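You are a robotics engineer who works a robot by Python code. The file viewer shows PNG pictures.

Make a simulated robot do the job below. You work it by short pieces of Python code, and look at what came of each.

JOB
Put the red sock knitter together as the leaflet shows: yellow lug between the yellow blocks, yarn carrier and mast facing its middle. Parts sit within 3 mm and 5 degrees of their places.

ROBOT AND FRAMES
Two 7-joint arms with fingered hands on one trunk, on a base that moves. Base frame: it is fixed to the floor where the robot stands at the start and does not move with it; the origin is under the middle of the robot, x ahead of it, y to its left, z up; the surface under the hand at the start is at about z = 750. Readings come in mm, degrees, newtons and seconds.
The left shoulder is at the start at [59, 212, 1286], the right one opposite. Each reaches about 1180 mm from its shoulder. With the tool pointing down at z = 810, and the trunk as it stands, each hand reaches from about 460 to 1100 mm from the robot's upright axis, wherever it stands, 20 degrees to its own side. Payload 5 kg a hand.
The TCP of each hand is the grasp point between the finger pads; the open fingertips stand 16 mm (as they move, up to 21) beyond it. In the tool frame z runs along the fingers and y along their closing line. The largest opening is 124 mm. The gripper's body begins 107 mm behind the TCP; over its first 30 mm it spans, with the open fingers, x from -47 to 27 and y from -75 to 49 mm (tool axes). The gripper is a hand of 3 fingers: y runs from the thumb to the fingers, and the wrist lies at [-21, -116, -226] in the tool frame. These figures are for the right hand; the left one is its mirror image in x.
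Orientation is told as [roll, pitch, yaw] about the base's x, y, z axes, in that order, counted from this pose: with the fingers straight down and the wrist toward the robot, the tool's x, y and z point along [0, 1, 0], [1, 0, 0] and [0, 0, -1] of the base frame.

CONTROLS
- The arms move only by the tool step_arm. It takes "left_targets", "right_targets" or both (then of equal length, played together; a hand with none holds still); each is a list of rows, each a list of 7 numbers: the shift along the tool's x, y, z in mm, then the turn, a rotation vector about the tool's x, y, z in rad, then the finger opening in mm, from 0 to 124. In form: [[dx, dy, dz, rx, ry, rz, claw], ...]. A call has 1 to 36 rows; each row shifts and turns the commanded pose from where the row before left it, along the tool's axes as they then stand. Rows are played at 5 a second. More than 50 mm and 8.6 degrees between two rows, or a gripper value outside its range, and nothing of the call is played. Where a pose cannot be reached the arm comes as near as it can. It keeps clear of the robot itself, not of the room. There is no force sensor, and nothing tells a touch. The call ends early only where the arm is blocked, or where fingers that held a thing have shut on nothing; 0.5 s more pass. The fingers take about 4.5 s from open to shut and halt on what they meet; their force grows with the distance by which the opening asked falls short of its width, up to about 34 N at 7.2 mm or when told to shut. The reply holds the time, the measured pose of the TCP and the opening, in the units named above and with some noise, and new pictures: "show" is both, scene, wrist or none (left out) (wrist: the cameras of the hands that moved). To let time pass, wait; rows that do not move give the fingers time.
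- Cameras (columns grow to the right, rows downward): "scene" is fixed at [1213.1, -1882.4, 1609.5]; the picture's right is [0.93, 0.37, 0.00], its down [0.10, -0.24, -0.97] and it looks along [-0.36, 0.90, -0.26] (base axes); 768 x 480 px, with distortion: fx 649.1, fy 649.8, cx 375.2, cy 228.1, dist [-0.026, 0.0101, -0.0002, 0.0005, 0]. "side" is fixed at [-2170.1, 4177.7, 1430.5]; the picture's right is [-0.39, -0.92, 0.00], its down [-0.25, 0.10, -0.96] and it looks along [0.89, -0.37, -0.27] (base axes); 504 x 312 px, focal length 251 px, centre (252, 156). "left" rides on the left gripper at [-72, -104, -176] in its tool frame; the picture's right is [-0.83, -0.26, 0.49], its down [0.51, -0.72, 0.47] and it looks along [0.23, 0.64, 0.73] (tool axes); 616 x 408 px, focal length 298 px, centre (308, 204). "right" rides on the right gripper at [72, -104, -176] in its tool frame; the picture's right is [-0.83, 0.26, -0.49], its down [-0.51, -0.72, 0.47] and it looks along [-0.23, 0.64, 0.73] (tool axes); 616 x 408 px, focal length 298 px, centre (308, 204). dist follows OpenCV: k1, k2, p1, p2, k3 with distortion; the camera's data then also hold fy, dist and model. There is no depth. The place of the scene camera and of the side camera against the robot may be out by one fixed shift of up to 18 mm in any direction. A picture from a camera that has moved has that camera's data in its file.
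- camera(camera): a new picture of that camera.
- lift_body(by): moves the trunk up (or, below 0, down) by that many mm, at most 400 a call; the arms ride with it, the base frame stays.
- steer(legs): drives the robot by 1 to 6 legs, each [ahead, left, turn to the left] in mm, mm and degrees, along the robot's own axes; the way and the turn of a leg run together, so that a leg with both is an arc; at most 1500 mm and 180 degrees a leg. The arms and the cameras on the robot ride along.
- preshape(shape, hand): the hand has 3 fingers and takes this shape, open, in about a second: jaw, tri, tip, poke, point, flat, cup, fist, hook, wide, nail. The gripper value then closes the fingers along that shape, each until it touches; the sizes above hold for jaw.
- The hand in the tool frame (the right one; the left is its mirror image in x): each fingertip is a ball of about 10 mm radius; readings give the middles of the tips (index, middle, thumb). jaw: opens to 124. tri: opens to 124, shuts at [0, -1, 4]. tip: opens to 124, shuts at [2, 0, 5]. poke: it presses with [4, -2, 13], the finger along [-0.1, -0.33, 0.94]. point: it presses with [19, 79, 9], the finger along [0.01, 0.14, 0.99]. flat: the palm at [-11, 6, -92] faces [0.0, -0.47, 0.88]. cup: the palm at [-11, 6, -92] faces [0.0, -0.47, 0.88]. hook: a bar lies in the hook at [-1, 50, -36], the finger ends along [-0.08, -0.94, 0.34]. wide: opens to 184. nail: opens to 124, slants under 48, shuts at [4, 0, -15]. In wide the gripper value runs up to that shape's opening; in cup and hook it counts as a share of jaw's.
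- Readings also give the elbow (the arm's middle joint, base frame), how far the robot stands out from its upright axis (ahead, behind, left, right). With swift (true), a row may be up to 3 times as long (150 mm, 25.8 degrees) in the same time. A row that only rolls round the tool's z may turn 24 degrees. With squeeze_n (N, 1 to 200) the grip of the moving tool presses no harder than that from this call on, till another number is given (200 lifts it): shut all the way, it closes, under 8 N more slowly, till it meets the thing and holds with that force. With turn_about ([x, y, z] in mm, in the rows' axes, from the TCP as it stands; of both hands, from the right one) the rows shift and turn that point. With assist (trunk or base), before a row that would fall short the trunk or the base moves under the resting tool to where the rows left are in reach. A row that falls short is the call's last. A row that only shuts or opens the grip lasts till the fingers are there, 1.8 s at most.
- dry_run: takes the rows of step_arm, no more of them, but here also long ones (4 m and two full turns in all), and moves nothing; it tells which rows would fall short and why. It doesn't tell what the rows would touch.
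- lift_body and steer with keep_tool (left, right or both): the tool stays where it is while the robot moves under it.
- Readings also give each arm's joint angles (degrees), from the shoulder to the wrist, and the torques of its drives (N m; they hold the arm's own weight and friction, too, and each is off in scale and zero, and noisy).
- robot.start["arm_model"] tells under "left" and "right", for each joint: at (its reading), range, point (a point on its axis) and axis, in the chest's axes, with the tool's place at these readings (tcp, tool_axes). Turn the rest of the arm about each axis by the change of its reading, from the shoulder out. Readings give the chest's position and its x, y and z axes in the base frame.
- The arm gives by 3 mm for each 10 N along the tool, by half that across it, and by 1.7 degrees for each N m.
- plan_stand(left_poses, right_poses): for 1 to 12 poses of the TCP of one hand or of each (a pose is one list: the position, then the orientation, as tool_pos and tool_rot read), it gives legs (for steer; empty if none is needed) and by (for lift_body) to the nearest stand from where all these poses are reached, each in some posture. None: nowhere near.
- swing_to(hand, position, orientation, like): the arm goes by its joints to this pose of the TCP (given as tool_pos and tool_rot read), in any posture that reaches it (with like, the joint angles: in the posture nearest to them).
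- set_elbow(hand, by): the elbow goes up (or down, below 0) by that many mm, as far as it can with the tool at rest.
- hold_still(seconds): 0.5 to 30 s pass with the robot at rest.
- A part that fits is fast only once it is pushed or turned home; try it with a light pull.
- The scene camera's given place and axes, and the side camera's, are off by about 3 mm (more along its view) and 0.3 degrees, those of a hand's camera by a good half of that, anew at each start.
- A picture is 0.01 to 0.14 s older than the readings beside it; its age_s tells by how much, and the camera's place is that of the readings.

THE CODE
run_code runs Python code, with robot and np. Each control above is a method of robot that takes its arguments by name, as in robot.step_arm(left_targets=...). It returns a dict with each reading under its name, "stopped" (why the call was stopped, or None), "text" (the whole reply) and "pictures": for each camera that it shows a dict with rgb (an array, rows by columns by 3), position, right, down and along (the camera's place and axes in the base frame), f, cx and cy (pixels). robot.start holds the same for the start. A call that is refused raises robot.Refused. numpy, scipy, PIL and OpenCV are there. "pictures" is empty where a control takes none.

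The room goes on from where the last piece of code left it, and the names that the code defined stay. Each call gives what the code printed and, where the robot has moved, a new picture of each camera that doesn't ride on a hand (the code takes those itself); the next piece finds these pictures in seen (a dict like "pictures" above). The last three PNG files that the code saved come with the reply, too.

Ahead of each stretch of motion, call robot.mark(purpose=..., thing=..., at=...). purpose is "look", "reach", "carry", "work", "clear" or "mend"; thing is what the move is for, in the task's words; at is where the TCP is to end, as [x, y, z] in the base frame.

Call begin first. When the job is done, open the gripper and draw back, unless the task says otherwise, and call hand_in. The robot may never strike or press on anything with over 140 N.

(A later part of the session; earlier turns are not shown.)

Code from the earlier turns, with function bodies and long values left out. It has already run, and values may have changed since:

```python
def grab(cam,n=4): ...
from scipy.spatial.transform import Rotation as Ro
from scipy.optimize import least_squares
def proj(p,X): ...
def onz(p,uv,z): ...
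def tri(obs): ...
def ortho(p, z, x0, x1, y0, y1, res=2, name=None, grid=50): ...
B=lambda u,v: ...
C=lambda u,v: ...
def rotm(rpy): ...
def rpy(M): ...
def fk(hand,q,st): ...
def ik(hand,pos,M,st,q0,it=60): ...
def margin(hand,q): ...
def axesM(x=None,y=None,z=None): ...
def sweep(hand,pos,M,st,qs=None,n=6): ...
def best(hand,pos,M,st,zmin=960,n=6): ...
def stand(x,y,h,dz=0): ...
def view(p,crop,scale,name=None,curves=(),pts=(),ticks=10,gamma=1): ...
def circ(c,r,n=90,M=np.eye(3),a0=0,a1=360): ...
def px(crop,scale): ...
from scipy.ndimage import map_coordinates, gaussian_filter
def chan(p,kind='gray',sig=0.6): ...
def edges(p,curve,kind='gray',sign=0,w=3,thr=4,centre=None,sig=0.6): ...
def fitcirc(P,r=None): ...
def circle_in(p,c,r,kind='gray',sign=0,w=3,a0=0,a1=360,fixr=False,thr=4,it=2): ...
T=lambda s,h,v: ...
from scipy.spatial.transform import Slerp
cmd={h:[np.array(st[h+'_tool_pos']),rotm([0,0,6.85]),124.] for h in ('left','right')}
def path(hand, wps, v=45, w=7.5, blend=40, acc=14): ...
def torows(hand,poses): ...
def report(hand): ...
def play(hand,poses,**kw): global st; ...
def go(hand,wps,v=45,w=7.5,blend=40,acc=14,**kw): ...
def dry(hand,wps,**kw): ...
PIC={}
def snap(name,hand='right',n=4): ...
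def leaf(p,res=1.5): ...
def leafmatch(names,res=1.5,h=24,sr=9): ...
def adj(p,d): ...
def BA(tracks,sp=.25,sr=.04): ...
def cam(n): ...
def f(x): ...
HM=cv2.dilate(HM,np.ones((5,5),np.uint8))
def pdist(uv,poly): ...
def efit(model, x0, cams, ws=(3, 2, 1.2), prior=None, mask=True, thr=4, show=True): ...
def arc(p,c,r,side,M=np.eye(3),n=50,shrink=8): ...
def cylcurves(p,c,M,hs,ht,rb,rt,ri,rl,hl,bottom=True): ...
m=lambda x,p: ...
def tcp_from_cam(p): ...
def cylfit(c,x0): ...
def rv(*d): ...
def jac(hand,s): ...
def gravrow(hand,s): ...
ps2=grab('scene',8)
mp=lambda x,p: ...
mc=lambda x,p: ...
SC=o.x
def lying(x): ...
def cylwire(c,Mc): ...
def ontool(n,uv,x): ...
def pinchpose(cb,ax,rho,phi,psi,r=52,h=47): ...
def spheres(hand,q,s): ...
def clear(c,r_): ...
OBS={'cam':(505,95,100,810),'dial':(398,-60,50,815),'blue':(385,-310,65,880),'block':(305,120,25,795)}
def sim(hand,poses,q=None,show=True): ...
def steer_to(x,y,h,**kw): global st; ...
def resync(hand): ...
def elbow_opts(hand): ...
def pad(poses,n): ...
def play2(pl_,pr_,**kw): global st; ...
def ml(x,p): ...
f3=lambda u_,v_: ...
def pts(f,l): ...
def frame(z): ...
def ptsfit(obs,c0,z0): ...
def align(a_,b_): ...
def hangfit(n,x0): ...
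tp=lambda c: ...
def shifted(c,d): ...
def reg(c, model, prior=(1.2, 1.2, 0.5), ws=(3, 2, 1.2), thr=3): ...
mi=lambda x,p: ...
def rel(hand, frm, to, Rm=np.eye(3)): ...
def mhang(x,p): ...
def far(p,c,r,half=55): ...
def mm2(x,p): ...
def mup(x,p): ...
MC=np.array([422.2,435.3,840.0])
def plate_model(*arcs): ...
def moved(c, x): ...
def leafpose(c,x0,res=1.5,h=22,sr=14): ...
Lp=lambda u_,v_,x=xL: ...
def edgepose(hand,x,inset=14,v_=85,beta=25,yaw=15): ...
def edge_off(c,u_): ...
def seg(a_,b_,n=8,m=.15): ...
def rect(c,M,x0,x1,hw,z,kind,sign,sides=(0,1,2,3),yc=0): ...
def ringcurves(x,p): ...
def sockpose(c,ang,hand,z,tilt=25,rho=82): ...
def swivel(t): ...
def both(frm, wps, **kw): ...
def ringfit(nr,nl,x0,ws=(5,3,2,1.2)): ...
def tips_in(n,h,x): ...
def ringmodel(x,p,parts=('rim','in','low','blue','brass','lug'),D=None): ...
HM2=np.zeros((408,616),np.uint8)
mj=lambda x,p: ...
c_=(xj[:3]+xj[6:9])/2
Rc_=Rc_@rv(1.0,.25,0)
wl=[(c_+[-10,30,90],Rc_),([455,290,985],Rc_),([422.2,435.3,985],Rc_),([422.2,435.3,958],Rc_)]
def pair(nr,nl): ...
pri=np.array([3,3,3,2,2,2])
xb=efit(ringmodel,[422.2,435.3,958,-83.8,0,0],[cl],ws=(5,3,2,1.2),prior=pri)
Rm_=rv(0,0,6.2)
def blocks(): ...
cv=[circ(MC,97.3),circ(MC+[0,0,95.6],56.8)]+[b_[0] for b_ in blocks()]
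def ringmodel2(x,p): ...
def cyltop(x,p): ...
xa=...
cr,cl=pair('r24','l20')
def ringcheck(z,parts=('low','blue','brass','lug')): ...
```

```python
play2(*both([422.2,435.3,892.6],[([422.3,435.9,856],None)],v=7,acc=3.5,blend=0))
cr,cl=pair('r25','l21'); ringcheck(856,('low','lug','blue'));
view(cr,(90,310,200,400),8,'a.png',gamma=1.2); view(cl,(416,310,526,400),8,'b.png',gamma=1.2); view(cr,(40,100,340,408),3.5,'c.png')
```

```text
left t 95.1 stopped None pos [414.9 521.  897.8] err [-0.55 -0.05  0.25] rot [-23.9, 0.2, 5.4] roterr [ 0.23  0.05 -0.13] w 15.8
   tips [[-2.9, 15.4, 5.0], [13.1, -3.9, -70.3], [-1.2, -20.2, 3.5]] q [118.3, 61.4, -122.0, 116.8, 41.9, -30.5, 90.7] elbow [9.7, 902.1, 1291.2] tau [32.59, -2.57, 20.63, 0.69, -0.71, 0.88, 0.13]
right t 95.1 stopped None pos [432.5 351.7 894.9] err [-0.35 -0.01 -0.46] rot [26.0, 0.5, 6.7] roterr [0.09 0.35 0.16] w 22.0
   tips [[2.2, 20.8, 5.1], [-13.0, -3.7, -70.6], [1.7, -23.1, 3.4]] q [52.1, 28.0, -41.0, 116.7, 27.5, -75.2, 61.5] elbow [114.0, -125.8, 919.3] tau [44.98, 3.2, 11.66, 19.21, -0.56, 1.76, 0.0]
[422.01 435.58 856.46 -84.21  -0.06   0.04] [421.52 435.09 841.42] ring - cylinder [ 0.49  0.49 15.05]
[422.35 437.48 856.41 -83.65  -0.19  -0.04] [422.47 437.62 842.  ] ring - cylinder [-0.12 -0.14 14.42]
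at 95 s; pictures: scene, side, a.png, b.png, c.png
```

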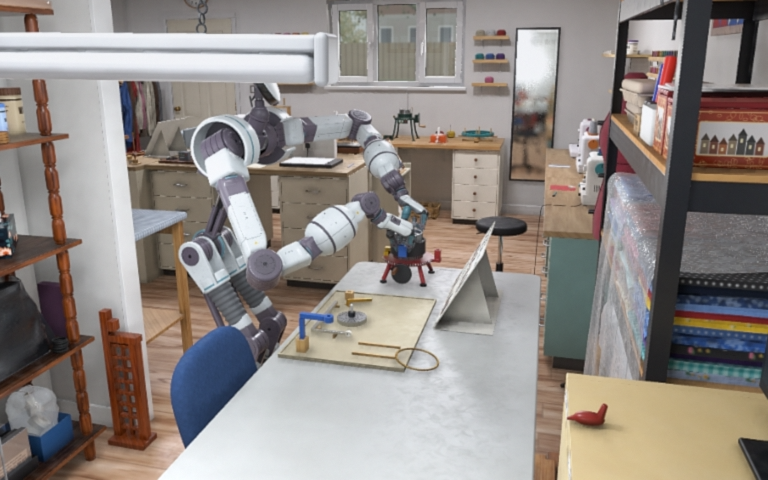

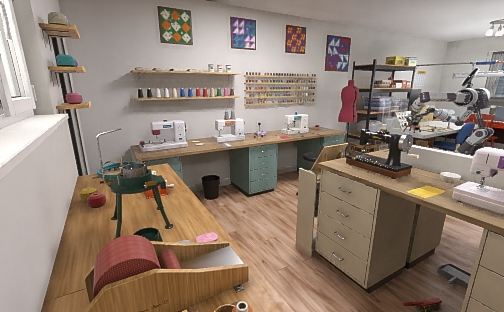

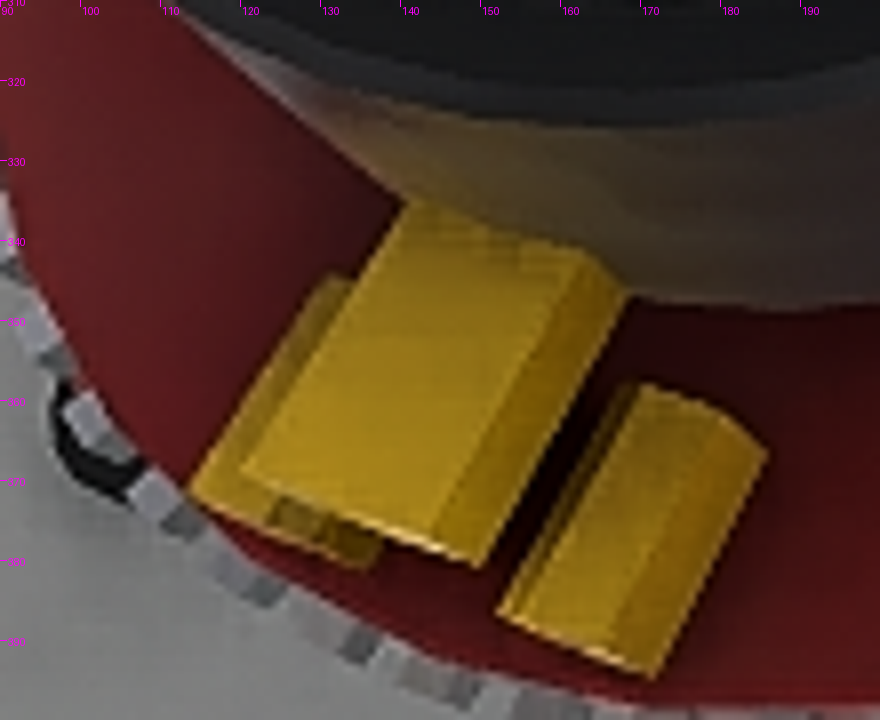

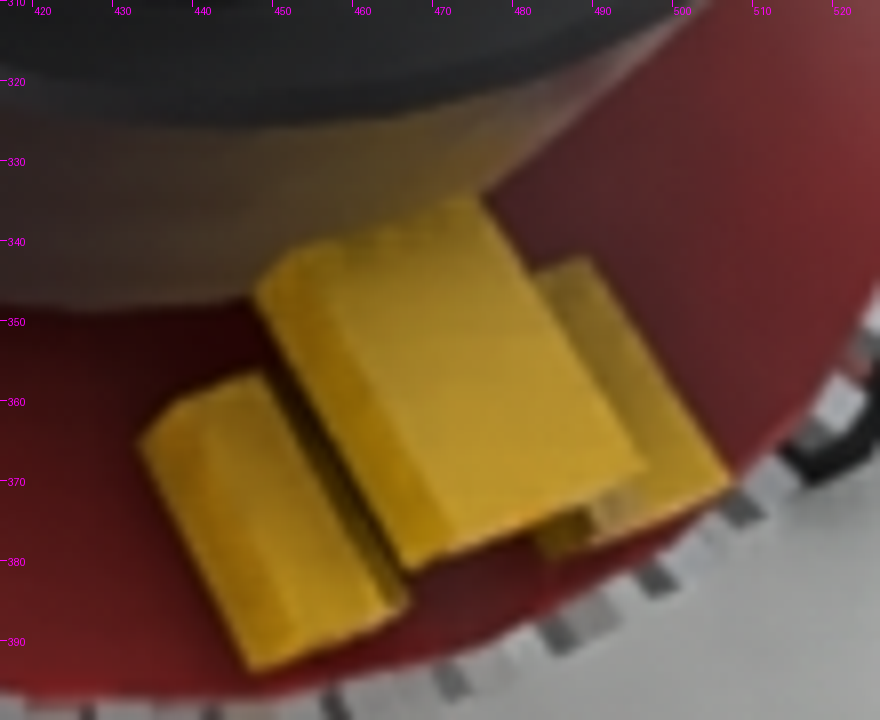

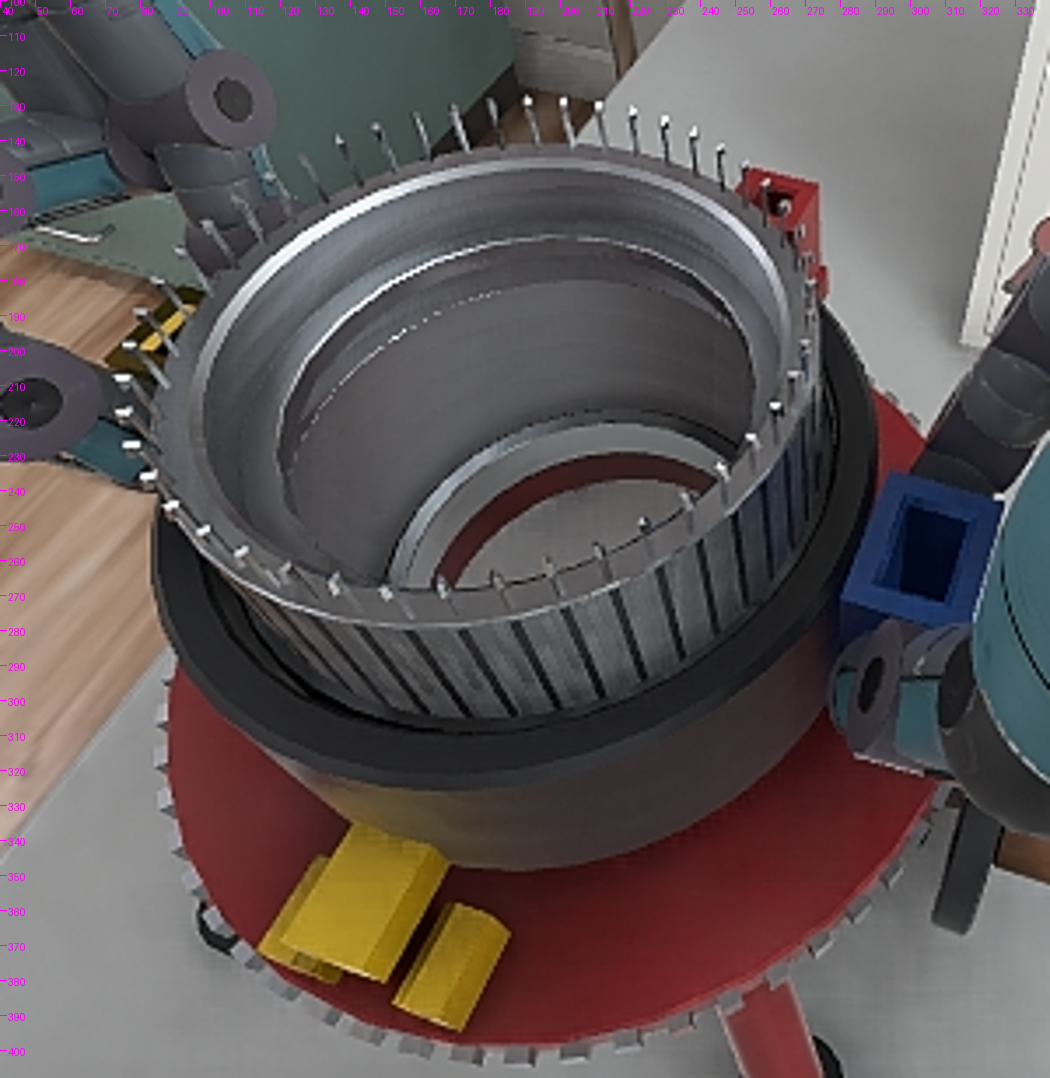

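```python
play2(*both([422.3,435.9,856],[([422.3,435.9,853.5],rv(0,0,.35)),([422.3,435.9,838.5],None)],v=3.5,acc=3,blend=0))
cr,cl=pair('r26','l22'); ringcheck(840,('low','lug','blue'));
view(cr,(40,100,340,408),3.5,'a.png'); view(cl,(276,100,576,408),3.5,'b.png')
```

```text
left t 96.8 stopped None pos [412.7 520.6 879.1] err [-2.23 -0.41 -0.95] rot [-24.0, 0.3, 6.0] roterr [0.12 0.14 0.12] w 15.8
   tips [[-2.9, 15.4, 5.0], [13.1, -3.9, -70.3], [-1.2, -20.2, 3.5]] q [116.1, 60.9, -121.6, 116.1, 38.5, -30.3, 93.5] elbow [10.7, 902.9, 1279.6] tau [32.16, -2.05, 19.82, 0.58, -0.77, 0.84, 0.1]
right t 96.8 stopped None pos [433.6 352.4 879.3] err [0.23 0.62 1.44] rot [25.9, 0.5, 6.8] roterr [-0.01  0.34 -0.09] w 22.3
   tips [[2.2, 20.8, 5.1], [-13.0, -3.7, -70.6], [1.0, -22.9, 3.5]] q [51.1, 27.9, -41.4, 115.6, 26.7, -73.7, 61.0] elbow [106.0, -125.8, 915.7] tau [43.96, 2.73, 10.79, 19.71, -0.38, 1.69, 0.0]
[421.83 435.53 840.75 -83.17  -0.54   0.26] [421.79 435.01 842.05] ring - cylinder [ 0.04  0.53 -1.31]
[422.29 435.52 840.08 -83.92  -0.07  -0.02] [422.65 437.37 842.3 ] ring - cylinder [-0.36 -1.84 -2.22]
at 97 s; pictures: scene, side, a.png, b.png
```

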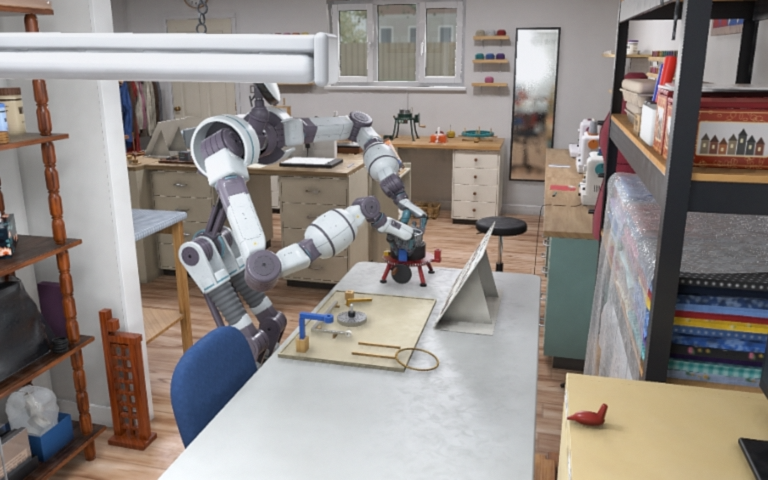

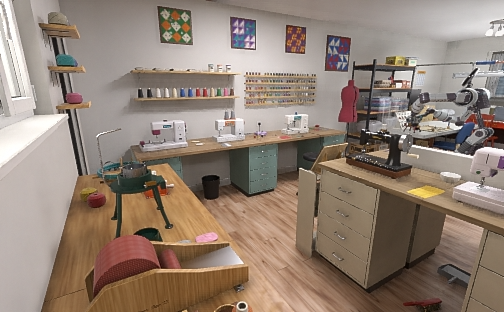

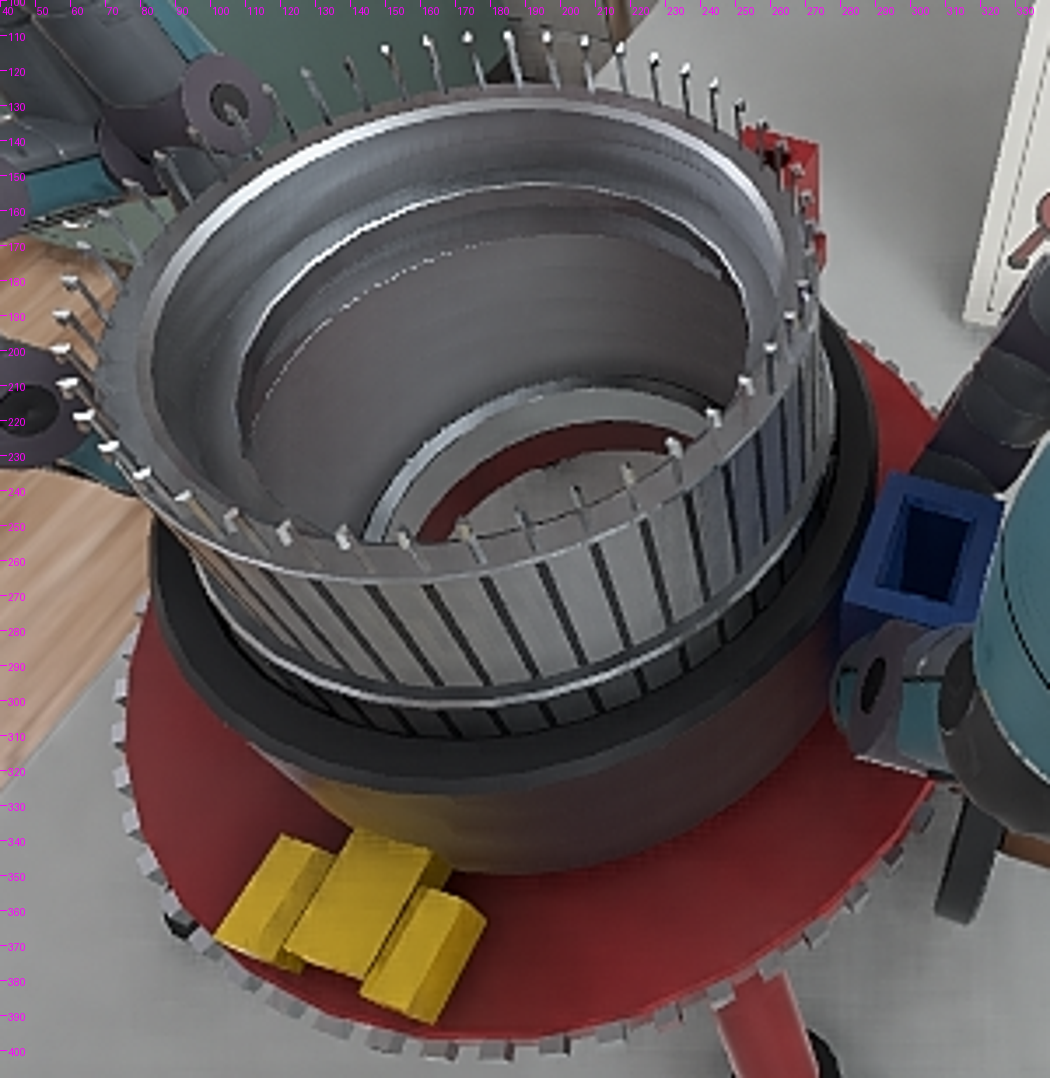

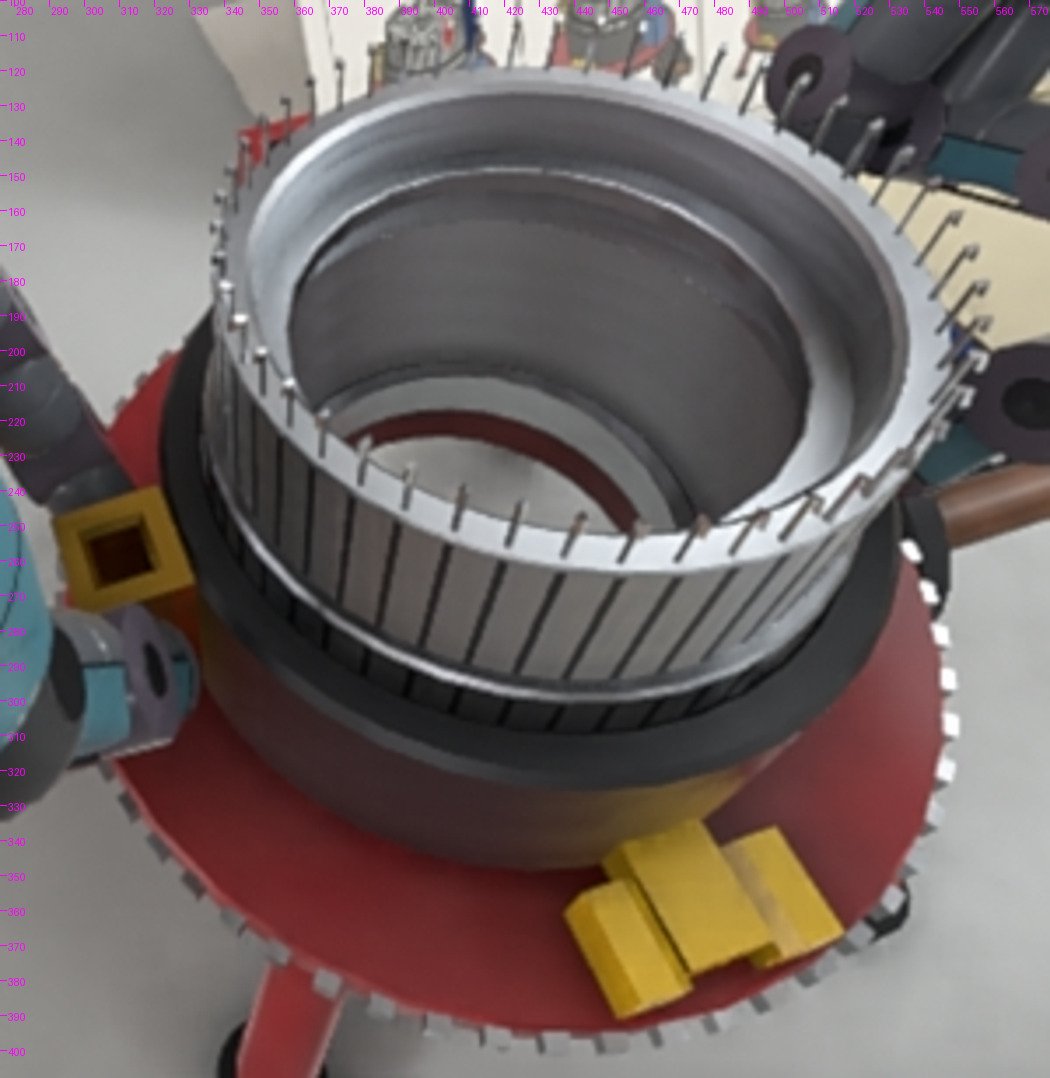

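```python
def ridge(p,curve,kind='yellow',w=6,thr=12,mask=None):
    G=chan(p,kind,.5); uv=proj(p,curve); t=np.gradient(uv,axis=0); n=np.stack([t[:,1],-t[:,0]],-1); n/=np.linalg.norm(n,axis=1,keepdims=True); s=np.arange(-w,w+.01,.25); out=[]; wd=[]
    dep=(curve-p['position'])@p['along']
    for q,m_,d_ in zip(uv,n,dep):
        if d_<0 or not(w<q[0]<G.shape[1]-w and w<q[1]<G.shape[0]-w): continue
        if mask is not None and mask[int(q[1]),int(q[0])]: continue
        Q=q+s[:,None]*m_-.5; g=map_coordinates(G,[Q[:,1],Q[:,0]],order=1); k=g.argmax(); base=max(g[:k+1].min(),g[k:].min())
        if g[k]-base<thr: continue
        wgt=np.clip(g-(base+g[k])/2,0,None); out.append(q+m_*(wgt@s)/wgt.sum()); wd.append((wgt>0).sum()*.25*d_/p['f'])
    return np.array(out),wd
def springfit(cams,x0,ws=(10,6,5),prior=(20,20,10,10,10,3),thr=12):
    x=np.array(x0,float); cv=lambda x,n=120:circ(x[:3],x[5],n,rv(x[3],x[4],0))
    for w in ws:
        ob=[ridge(p,cv(x),'yellow',w*p.get('ws',1),thr,p.get('mask')) for p in cams]
        def f(x):
            e=np.concatenate([pdist(o_[0],proj(p,cv(x,240))) for p,o_ in zip(cams,ob) if len(o_[0])])/.3
            return np.r_[np.sign(e)*np.sqrt(np.log1p(e*e)),(x-x0)/prior]
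        x=least_squares(f,x).x
    print('spring',x,[(len(o_[0]),round(float(np.median(np.abs(pdist(o_[0],proj(p,cv(x,240)))))),2),round(float(np.median(o_[1])),1)) for p,o_ in zip(cams,ob) if len(o_[0])]); return x
sc=adj(ps2,SC); sc['ws']=.5
xs=springfit([sc],[686,-250,761,0,4,62],prior=(20,20,1,5,5,2))
cs=[cam(n) for n in ('r1','r3','r5','l12')]
xs=springfit([sc]+cs,xs)
cv=[circ(xs[:3],xs[5],120,rv(xs[3],xs[4],0))]
view(sc,(345,335,445,378),14,'a.png',cv); view(cs[3],(510,260,616,408),7,'b.png',cv); view(cs[1],(330,340,470,408),9,'c.png',cv)
for an in range(0,360,30): print(an,circ(xs[:3],xs[5],1,rv(xs[3],xs[4],0),an,an)[0])
for uv in [C(205,1135),C(665,1182),C(132,1245),C(610,1293)]: print('stick',onz(sc,uv,764))
print('tray corner',onz(sc,C(715,1415),760))
```

```text
spring [ 688.33 -255.14  760.95   -0.81    8.23   60.76] [(95, 0.05, 7.9)]
spring [ 688.49 -255.94  762.5    -0.94    8.92   61.68] [(95, 0.25, 7.7), (46, 0.12, 7.4), (28, 0.18, 5.5), (31, 0.09, 5.5), (95, 0.67, 7.1)]
0 [ 749.43 -256.01  752.93]
30 [ 741.22 -225.17  753.71]
60 [ 718.89 -202.56  756.84]
90 [ 688.41 -194.26  761.49]
120 [ 657.95 -202.48  766.41]
150 [ 635.68 -225.03  770.28]
180 [ 627.55 -255.86  772.06]
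210 [ 635.76 -286.71  771.28]
240 [ 658.09 -309.31  768.15]
270 [ 688.57 -317.61  763.5 ]
300 [ 719.03 -309.39  758.58]
330 [ 741.3  -286.84  754.71]
stick [ 493.13 -225.83  764.  ]
stick [ 620.76 -207.27  764.  ]
stick [ 502.01 -295.78  764.  ]
stick [ 629.88 -275.61  764.  ]
tray corner [ 675.57 -322.91  760.  ]
at 97 s; pictures: a.png, b.png, c.png
```

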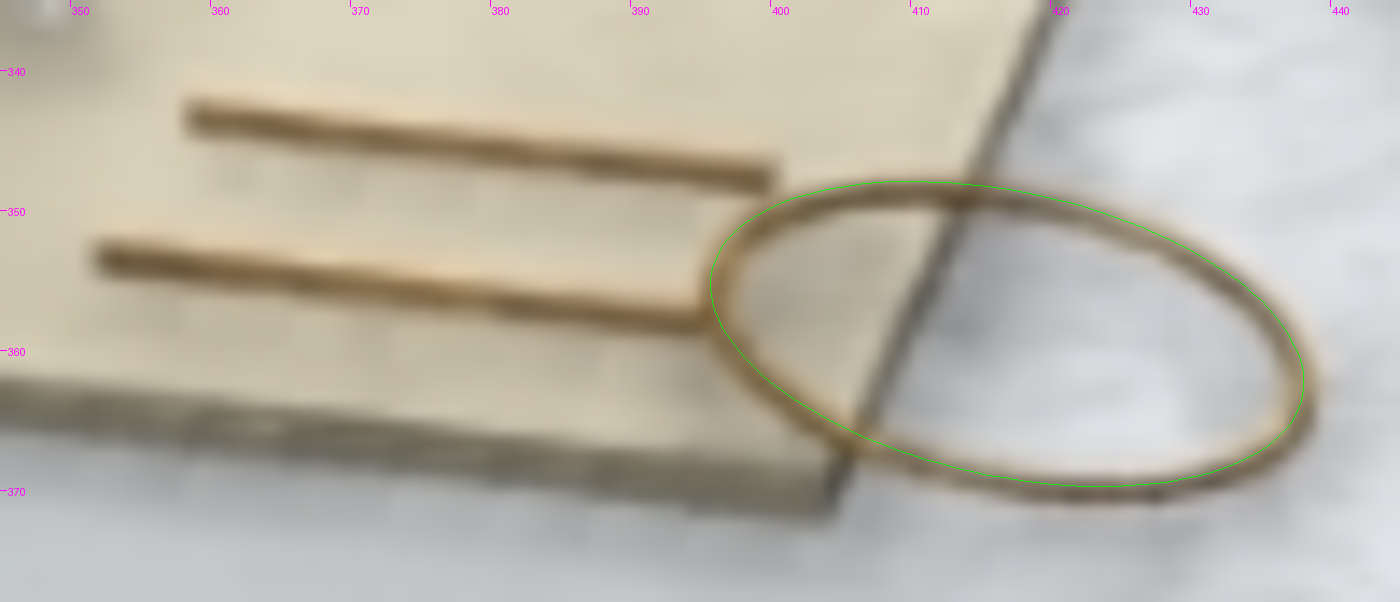

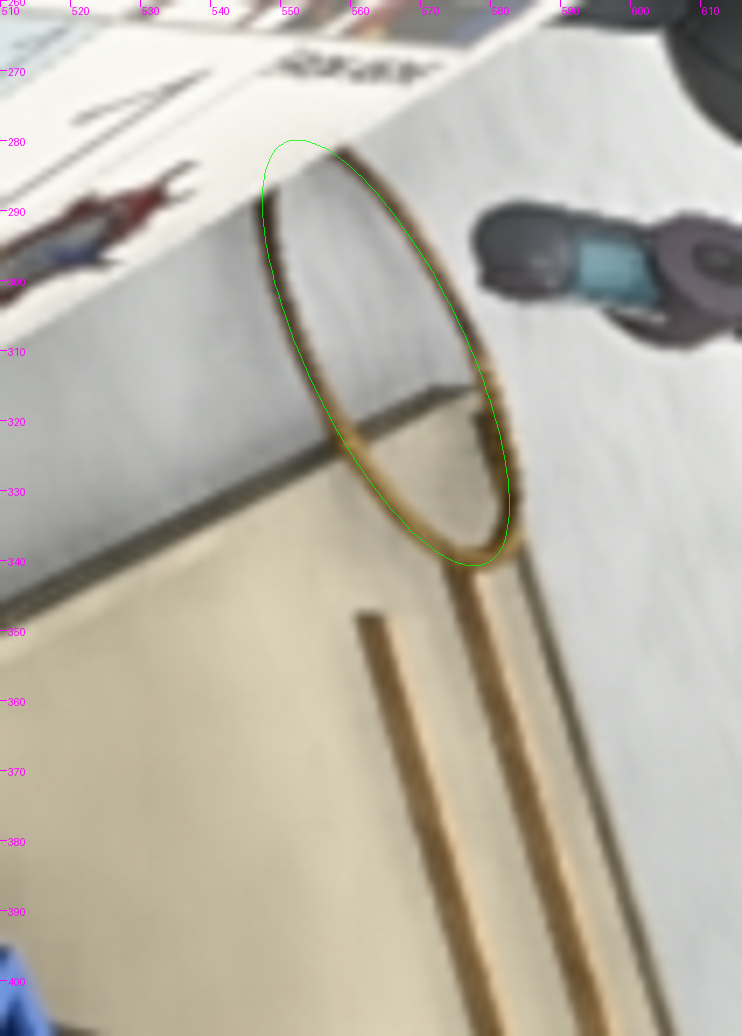

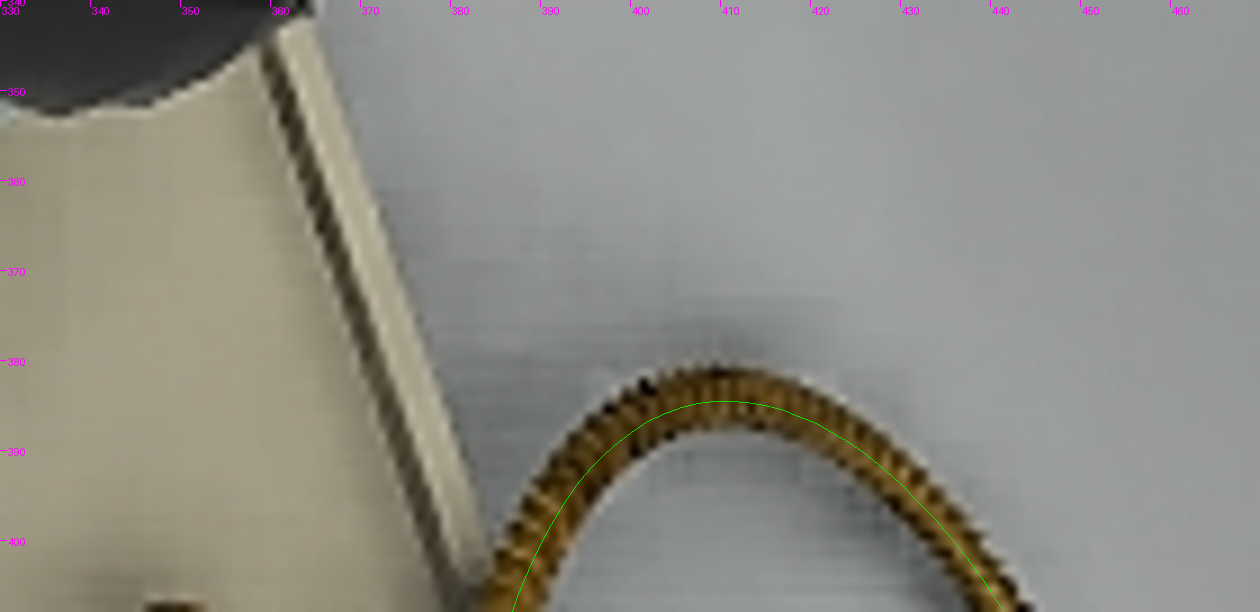

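```python
pL,ML,_=cmd['left']; pR,MR,_=cmd['right']
robot.mark(purpose='clear',thing='cam ring',at=[405,625,945])
play2([(pL+[0,0,1],ML,0),(pL+[0,0,1],ML,40)],[(pR+[0,0,1],MR,0),(pR+[0,0,1],MR,46)])
OBS['camring']=(422.2,435.3,95,891)
Mo=sockpose(MC,-83.8,'left',0,40)[1]
an=168; wire=circ(xs[:3],61.4,1,rv(xs[3],xs[4],0),an,an)[0]; Ms=rotm([0,0,an-180]); print(wire)
wl_=[(pL+[-4,40,35],ML,40),([405,625,945],Mo,40)]
wr_=[(pR+[4,-40,40],MR,46),([520,100,960],Slerp([0,1],Ro.from_matrix([MR,Ms]))(.5).as_matrix(),40),(wire+[-25,0,125],Ms,36)]
robot.mark(purpose='reach',thing='spring ring',at=(wire+[0,0,4]).tolist())
pl_=path('left',wl_,v=20,acc=7,blend=20); pr_=path('right',wr_,v=45,acc=10,blend=35); sim('left',pl_); sim('right',pr_)
play2(pl_,pr_)
st=robot.preshape(shape='jaw',hand='right'); cmd['right'][2]=124.; report('right')
snap('r27'); snap('l23','left'); cr=cam('r27'); cl=cam('l23'); cr['mask']=HM
view(cr,(0,0,616,408),2.4,'a.png',cv,ticks=50); view(cl,(0,0,616,408),2.4,'b.png',ticks=50)
```

```text
left t 98.4 stopped None pos [413.1 521.4 882.3] err [-1.83  0.39  1.25] rot [-24.0, 0.3, 5.9] roterr [0.12 0.14 0.02] w 40.6
   tips [[-1.3, 29.9, 4.7], [13.1, -3.7, -57.3], [-0.3, -32.6, 3.6]] q [116.3, 60.9, -121.7, 116.1, 38.8, -30.2, 93.2] elbow [11.9, 900.2, 1281.9] tau [31.23, -2.84, 19.25, 1.0, -0.41, 0.98, 0.14]
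right t 98.4 stopped None pos [431.4 350.2 878.8] err [-1.97 -1.58 -0.06] rot [25.9, 0.5, 6.8] roterr [-0.01  0.34 -0.09] w 47.0
   tips [[-0.5, 33.4, 4.0], [-12.1, -4.0, -58.8], [0.1, -34.2, 2.8]] q [51.1, 28.0, -41.3, 115.7, 26.8, -73.8, 61.0] elbow [105.7, -126.1, 915.5] tau [41.64, 2.95, 9.85, 16.43, -0.46, 1.24, -0.05]
[ 629.14 -243.1   771.6 ]
q [ 131.54   71.8  -136.1   109.69  107.51  -10.03   30.08] margin 11 elbow [ -81.8   932.73 1316.97] wrist [ 272.43  772.81 1104.09]
   {('tips', 'plate'): (11, 0), ('tips', 'cyl'): (9, 0), ('tips', 'camring'): (-22, 0), ('knuck', 'camring'): (26, 0), ('thumb', 'camring'): (39, 0)}
q [ 52.87  60.31 -25.04  87.61  45.22 -64.63  32.26] margin 50 elbow [  55.92 -338.23 1085.68] wrist [ 486.33 -239.86 1122.14]
   {('tips', 'plate'): (12, 0), ('tips', 'cyl'): (9, 0), ('tips', 'camring'): (-22, 0), ('knuck', 'camring'): (27, 0), ('thumb', 'camring'): (40, 0)}
left t 103.0 stopped None pos [404.  626.2 945.5] err [-1.   1.2  0.5] rot [-39.9, 0.0, 6.4] roterr [0.1  0.01 0.2 ] w 40.5
   tips [[-1.3, 29.9, 4.7], [13.2, -4.7, -57.7], [-0.3, -32.6, 3.6]] q [117.9, 75.0, -119.1, 109.9, 97.6, -15.4, 36.8] elbow [-99.7, 935.8, 1282.9] tau [25.34, -4.87, 20.66, 0.34, 0.38, 1.79, 0.04]
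right t 103.0 stopped None pos [ 600.7 -244.4  897.1] err [-3.44 -1.3   0.5 ] rot [-0.1, 0.0, -12.1] roterr [-0.1   0.02 -0.1 ] w 36.5
   tips [[1.1, 26.6, 4.9], [-13.7, -4.1, -57.0], [0.0, -29.0, 2.8]] q [52.7, 61.0, -25.4, 88.1, 45.5, -64.3, 32.9] elbow [50.5, -341.5, 1087.7] tau [40.09, 25.9, 14.8, 10.56, -0.34, 0.86, 0.23]
right t 103.9 stopped None pos [ 600.8 -244.1  897.2] err [-3.34 -1.    0.6 ] rot [-0.1, 0.0, -12.1] roterr [-0.1   0.02 -0.1 ] w 116.8
   tips [[8.2, 70.7, 4.6], [-16.6, 67.6, 5.1], [0.4, -71.0, 3.2]] q [52.7, 61.0, -25.4, 88.1, 45.5, -64.3, 32.9] elbow [50.5, -341.5, 1087.7] tau [40.14, 26.64, 15.01, 11.27, -0.56, 1.16, 0.22]
at 104 s; pictures: scene, side, a.png, b.png
```

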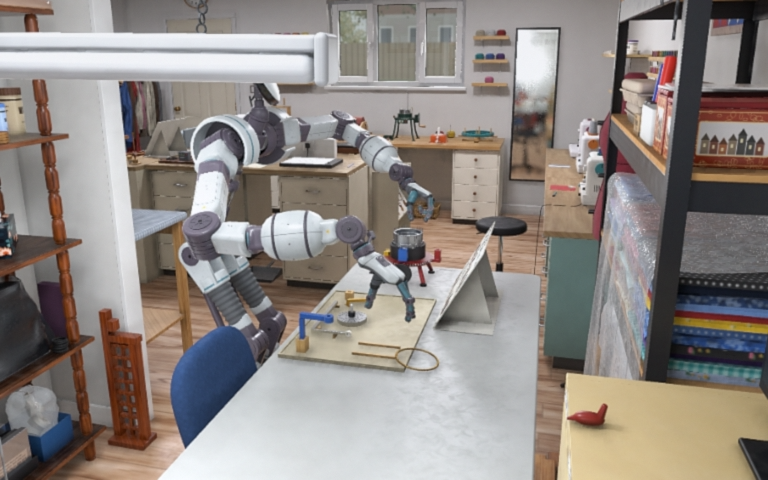

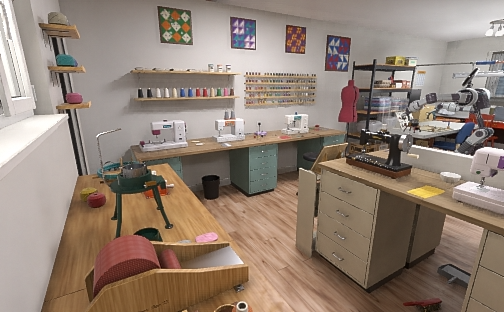

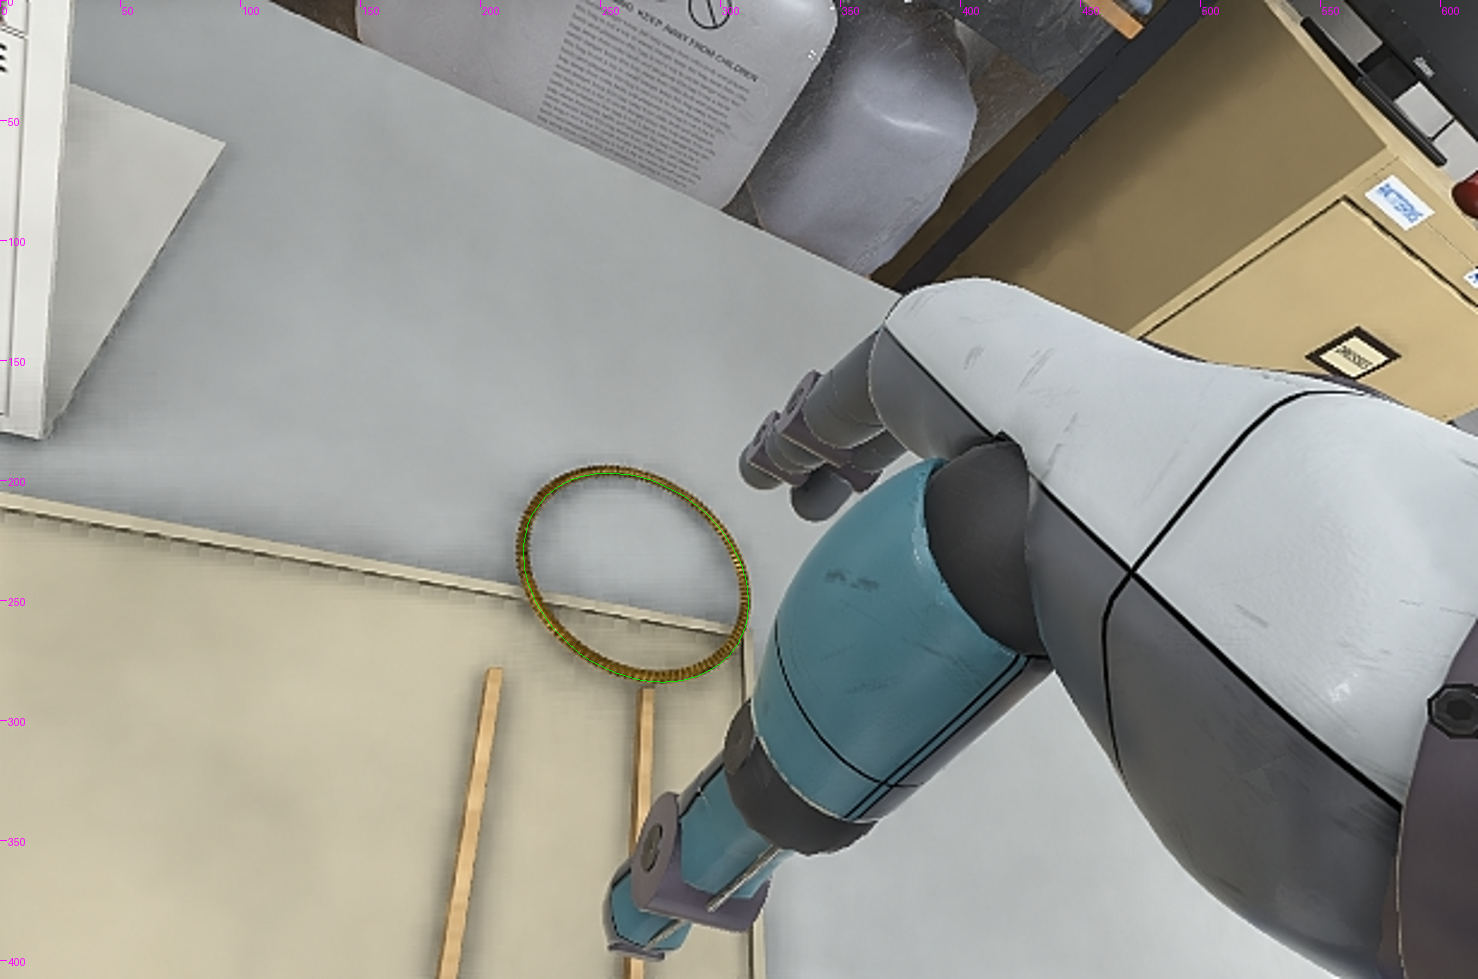

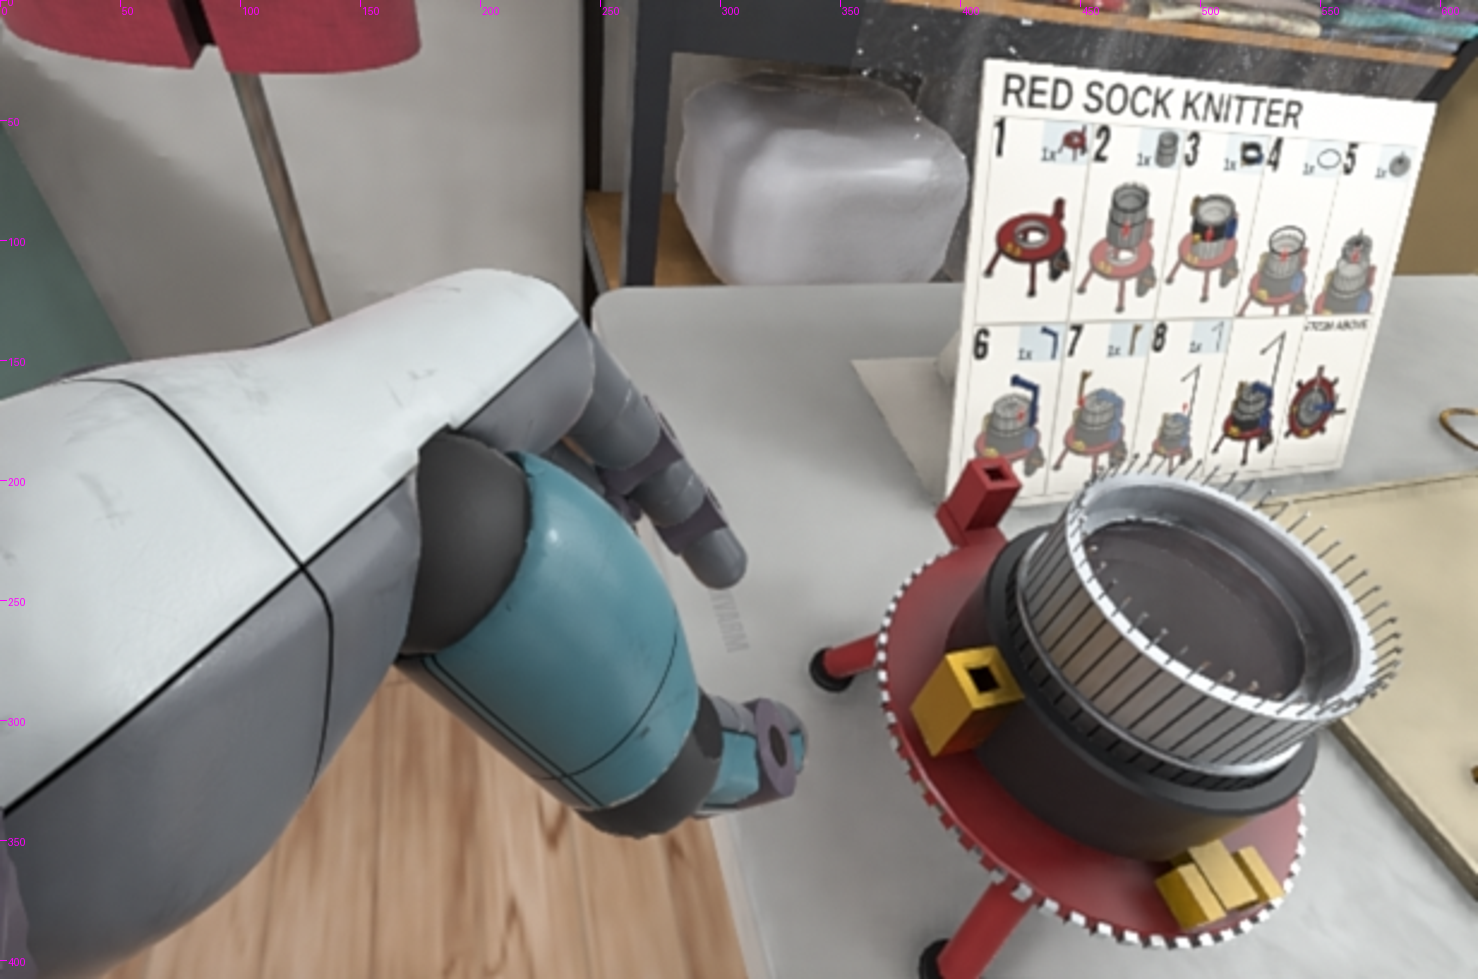

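```python
xs=springfit([cr,cs[1],cs[2],cs[3]],xs,ws=(6,5))
x27=springfit([cr],xs,ws=(6,5),prior=(5,5,.5,1,1,1))
wire=circ(x27[:3],x27[5],1,rv(x27[3],x27[4],0),an,an)[0]; eR=(tcp_from_cam(PIC['r27'])[0]+st['right_tool_pos'])/2-cmd['right'][0]; print(wire,eR)
gs=wire-Ms@[-2,0,4.2]-eR
cmd['right'][2]=24
go('right',[(gs+[0,0,22],Ms,24)],v=8,acc=3)
snap('r28'); cr=cam('r28'); cr['mask']=HM2
x28=springfit([cr],x27,ws=(7,6),prior=(5,5,3,2,2,.1)); springfit([cr,cam('r27')],x27,ws=(7,6))
print(tcp_from_cam(PIC['r28'])[0]-cmd['right'][0])
view(cr,(150,100,420,370),4.5,'a.png',[circ(x28[:3],x28[5],120,rv(x28[3],x28[4],0))],ticks=50,pts=T(st,'right',st['right_fingertips']))
```

```text
spring [ 688.93 -254.05  764.16   -1.44    8.31   60.52] [(121, 0.1, 5.1), (29, 0.65, 5.3), (32, 1.0, 5.4), (96, 0.19, 7.1)]
spring [ 689.   -253.97  764.16   -1.33    8.39   60.62] [(121, 0.08, 5.1)]
[ 630.31 -241.26  772.52] [-3.2  -0.78  0.46]
right t 107.7 stopped None pos [ 631.7 -239.6  797.4] err [-2.23 -1.08 -0.86] rot [-0.1, 0.1, -12.1] roterr [-0.08  0.12 -0.1 ] w 23.0
   tips [[9.6, 21.4, 4.6], [-15.5, 22.0, 5.0], [-0.2, -22.9, 4.2]] q [53.1, 53.2, -28.0, 76.9, 40.6, -56.7, 29.6] elbow [74.6, -300.7, 1038.1] tau [43.67, 24.98, 13.46, 13.73, -0.35, 1.07, 0.22]
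spring [ 689.91 -254.32  763.59   -1.09    8.26   60.62] [(59, 0.08, 4.6)]
spring [ 686.81 -252.69  768.07   -1.22    8.55   59.93] [(59, 0.1, 4.5), (121, 0.1, 5.0)]
[-0.31 -0.68 -0.71]
at 108 s; pictures: scene, side, a.png
```

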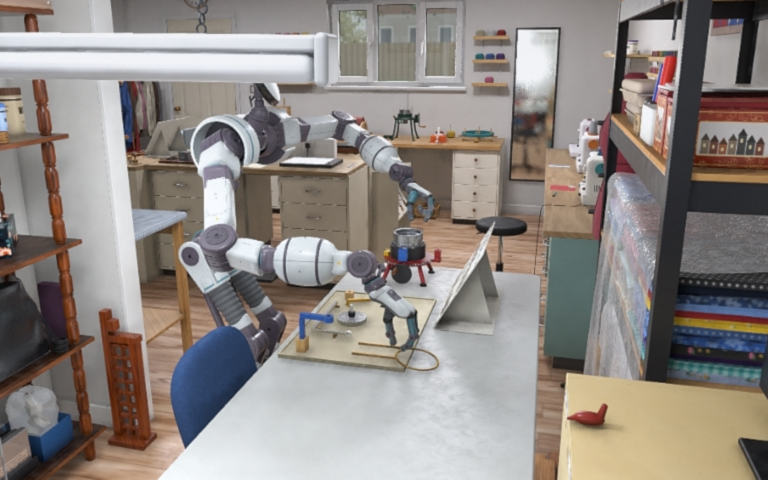

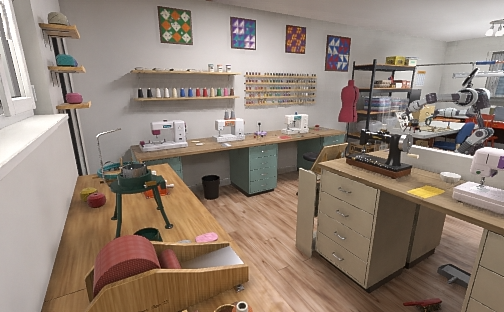

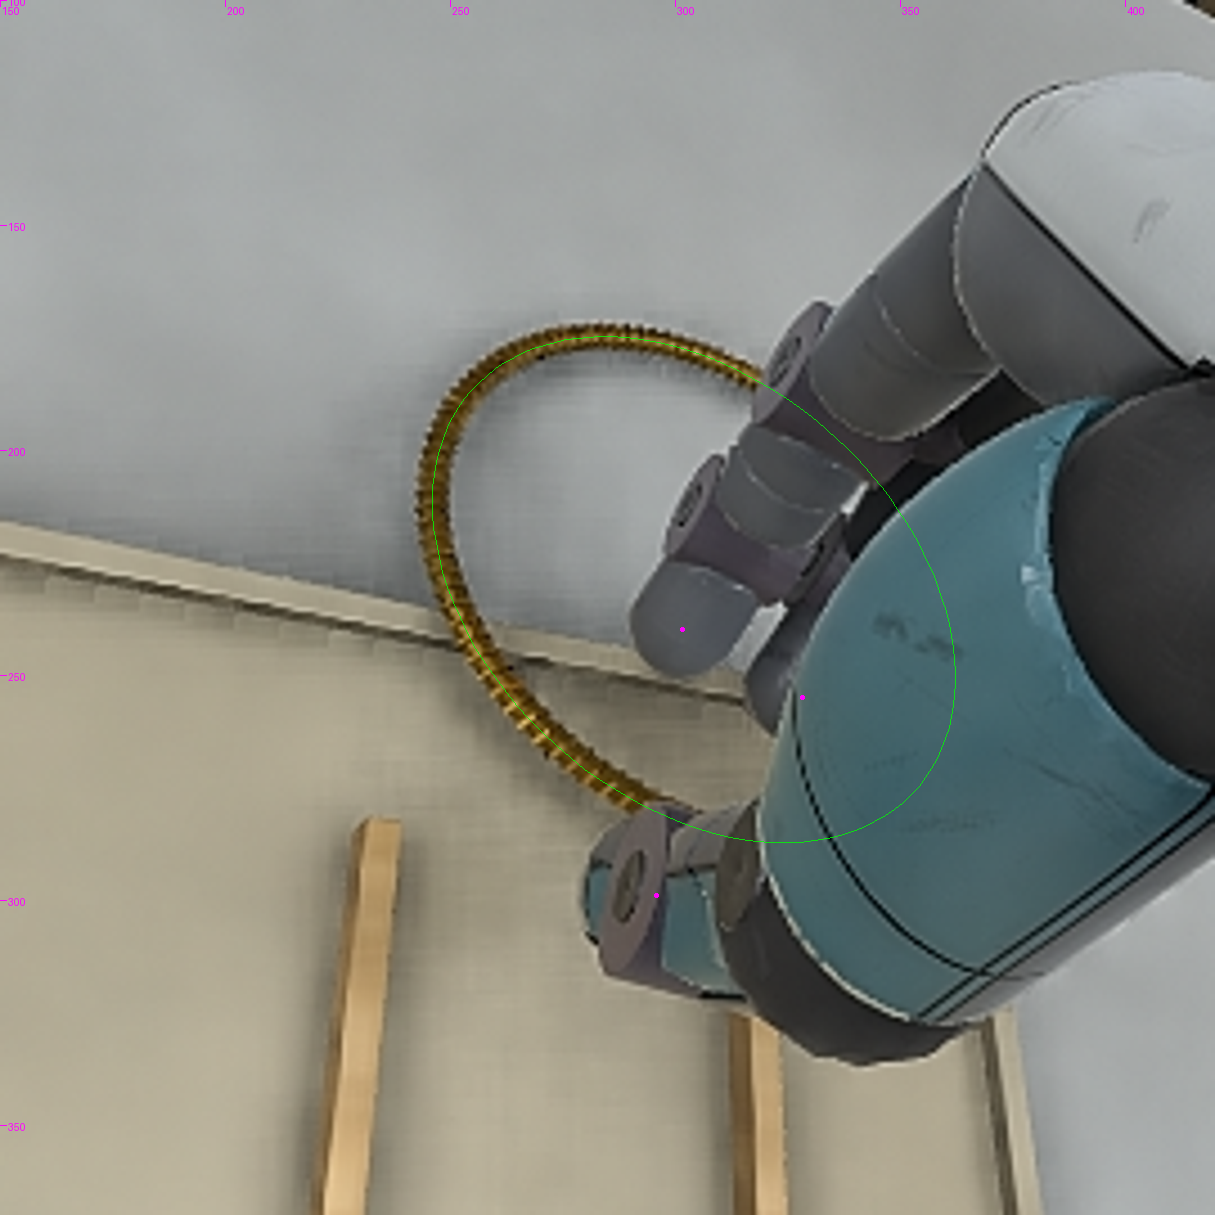

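```python
x28=springfit([cr],np.r_[x28[:2],762.2,x28[3:]],ws=(7,6),prior=(5,5,.01,2,2,2))
wire=circ(x28[:3],x28[5],1,rv(x28[3],x28[4],0),an,an)[0]; eR=tcp_from_cam(PIC['r28'])[0]-cmd['right'][0]; print(wire)
gs=wire-Ms@[-2,-.3,3.8]-eR
go('right',[(gs,Ms,16)],v=8,acc=4)
play('right',[(gs,Ms,0)],squeeze_n=12)
robot.mark(purpose='carry',thing='spring ring',at=[380,390,961])
go('right',[(gs+[0,0,22],Ms,0)],v=7,acc=3.5)
snap('r29'); cr=cam('r29'); cr['mask']=HM2; sc=adj(grab('scene',6),SC); sc['ws']=.5
x29=springfit([cr],x28+[0,0,22,0,0,0],ws=(14,8,6),prior=(5,5,3,8,8,.01))
cv=[circ(x29[:3],x29[5],120,rv(x29[3],x29[4],0))]
view(cr,(150,100,420,370),4.5,'a.png',cv,ticks=50,pts=T(st,'right',st['right_fingertips'])); view(sc,(345,305,455,378),11,'b.png',cv)
```

```text
spring [ 690.85 -254.78  762.2    -1.06    8.08   60.78] [(59, 0.1, 4.6)]
[ 631.97 -242.07  770.33]
right t 109.0 stopped None pos [ 632. -241.  775.] err [-0.99 -1.51  0.16] rot [-0.1, 0.0, -12.1] roterr [-0.1   0.02 -0.1 ] w 17.0
   tips [[8.8, 17.6, 5.5], [-14.9, 18.7, 4.8], [0.0, -19.3, 3.4]] q [52.4, 52.2, -28.2, 74.9, 39.9, -54.7, 29.1] elbow [76.2, -294.5, 1032.8] tau [43.0, 25.22, 13.98, 13.81, -0.47, 0.9, 0.24]
right t 110.3 stopped None pos [ 631.9 -241.   774.9] err [-1.09 -1.51  0.06] rot [-0.1, 0.1, -12.1] roterr [-0.08  0.12 -0.1 ] w 5.4
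   tips [[7.7, 10.0, 4.0], [-15.7, 10.3, 5.2], [0.0, -12.3, 2.9]] q [52.4, 52.2, -28.2, 74.9, 39.9, -54.7, 29.1] elbow [76.2, -294.5, 1032.8] tau [44.28, 25.25, 13.57, 12.85, -0.25, 1.1, -0.03]
right t 111.7 stopped None pos [ 632.2 -241.8  797.3] err [-0.79 -2.31  0.46] rot [-0.1, 0.0, -12.1] roterr [-0.1   0.02 -0.1 ] w 6.0
   tips [[7.7, 10.0, 4.0], [-16.1, 11.1, 4.9], [0.0, -12.3, 2.9]] q [53.4, 53.7, -28.8, 76.8, 41.0, -56.3, 29.9] elbow [76.9, -304.6, 1048.6] tau [44.84, 24.58, 13.83, 12.84, -0.25, 1.12, 0.11]
spring [ 687.7  -258.81  786.12   -0.44    8.31   60.78] [(58, 0.1, 4.3)]
at 112 s; pictures: scene, side, a.png, b.png
```

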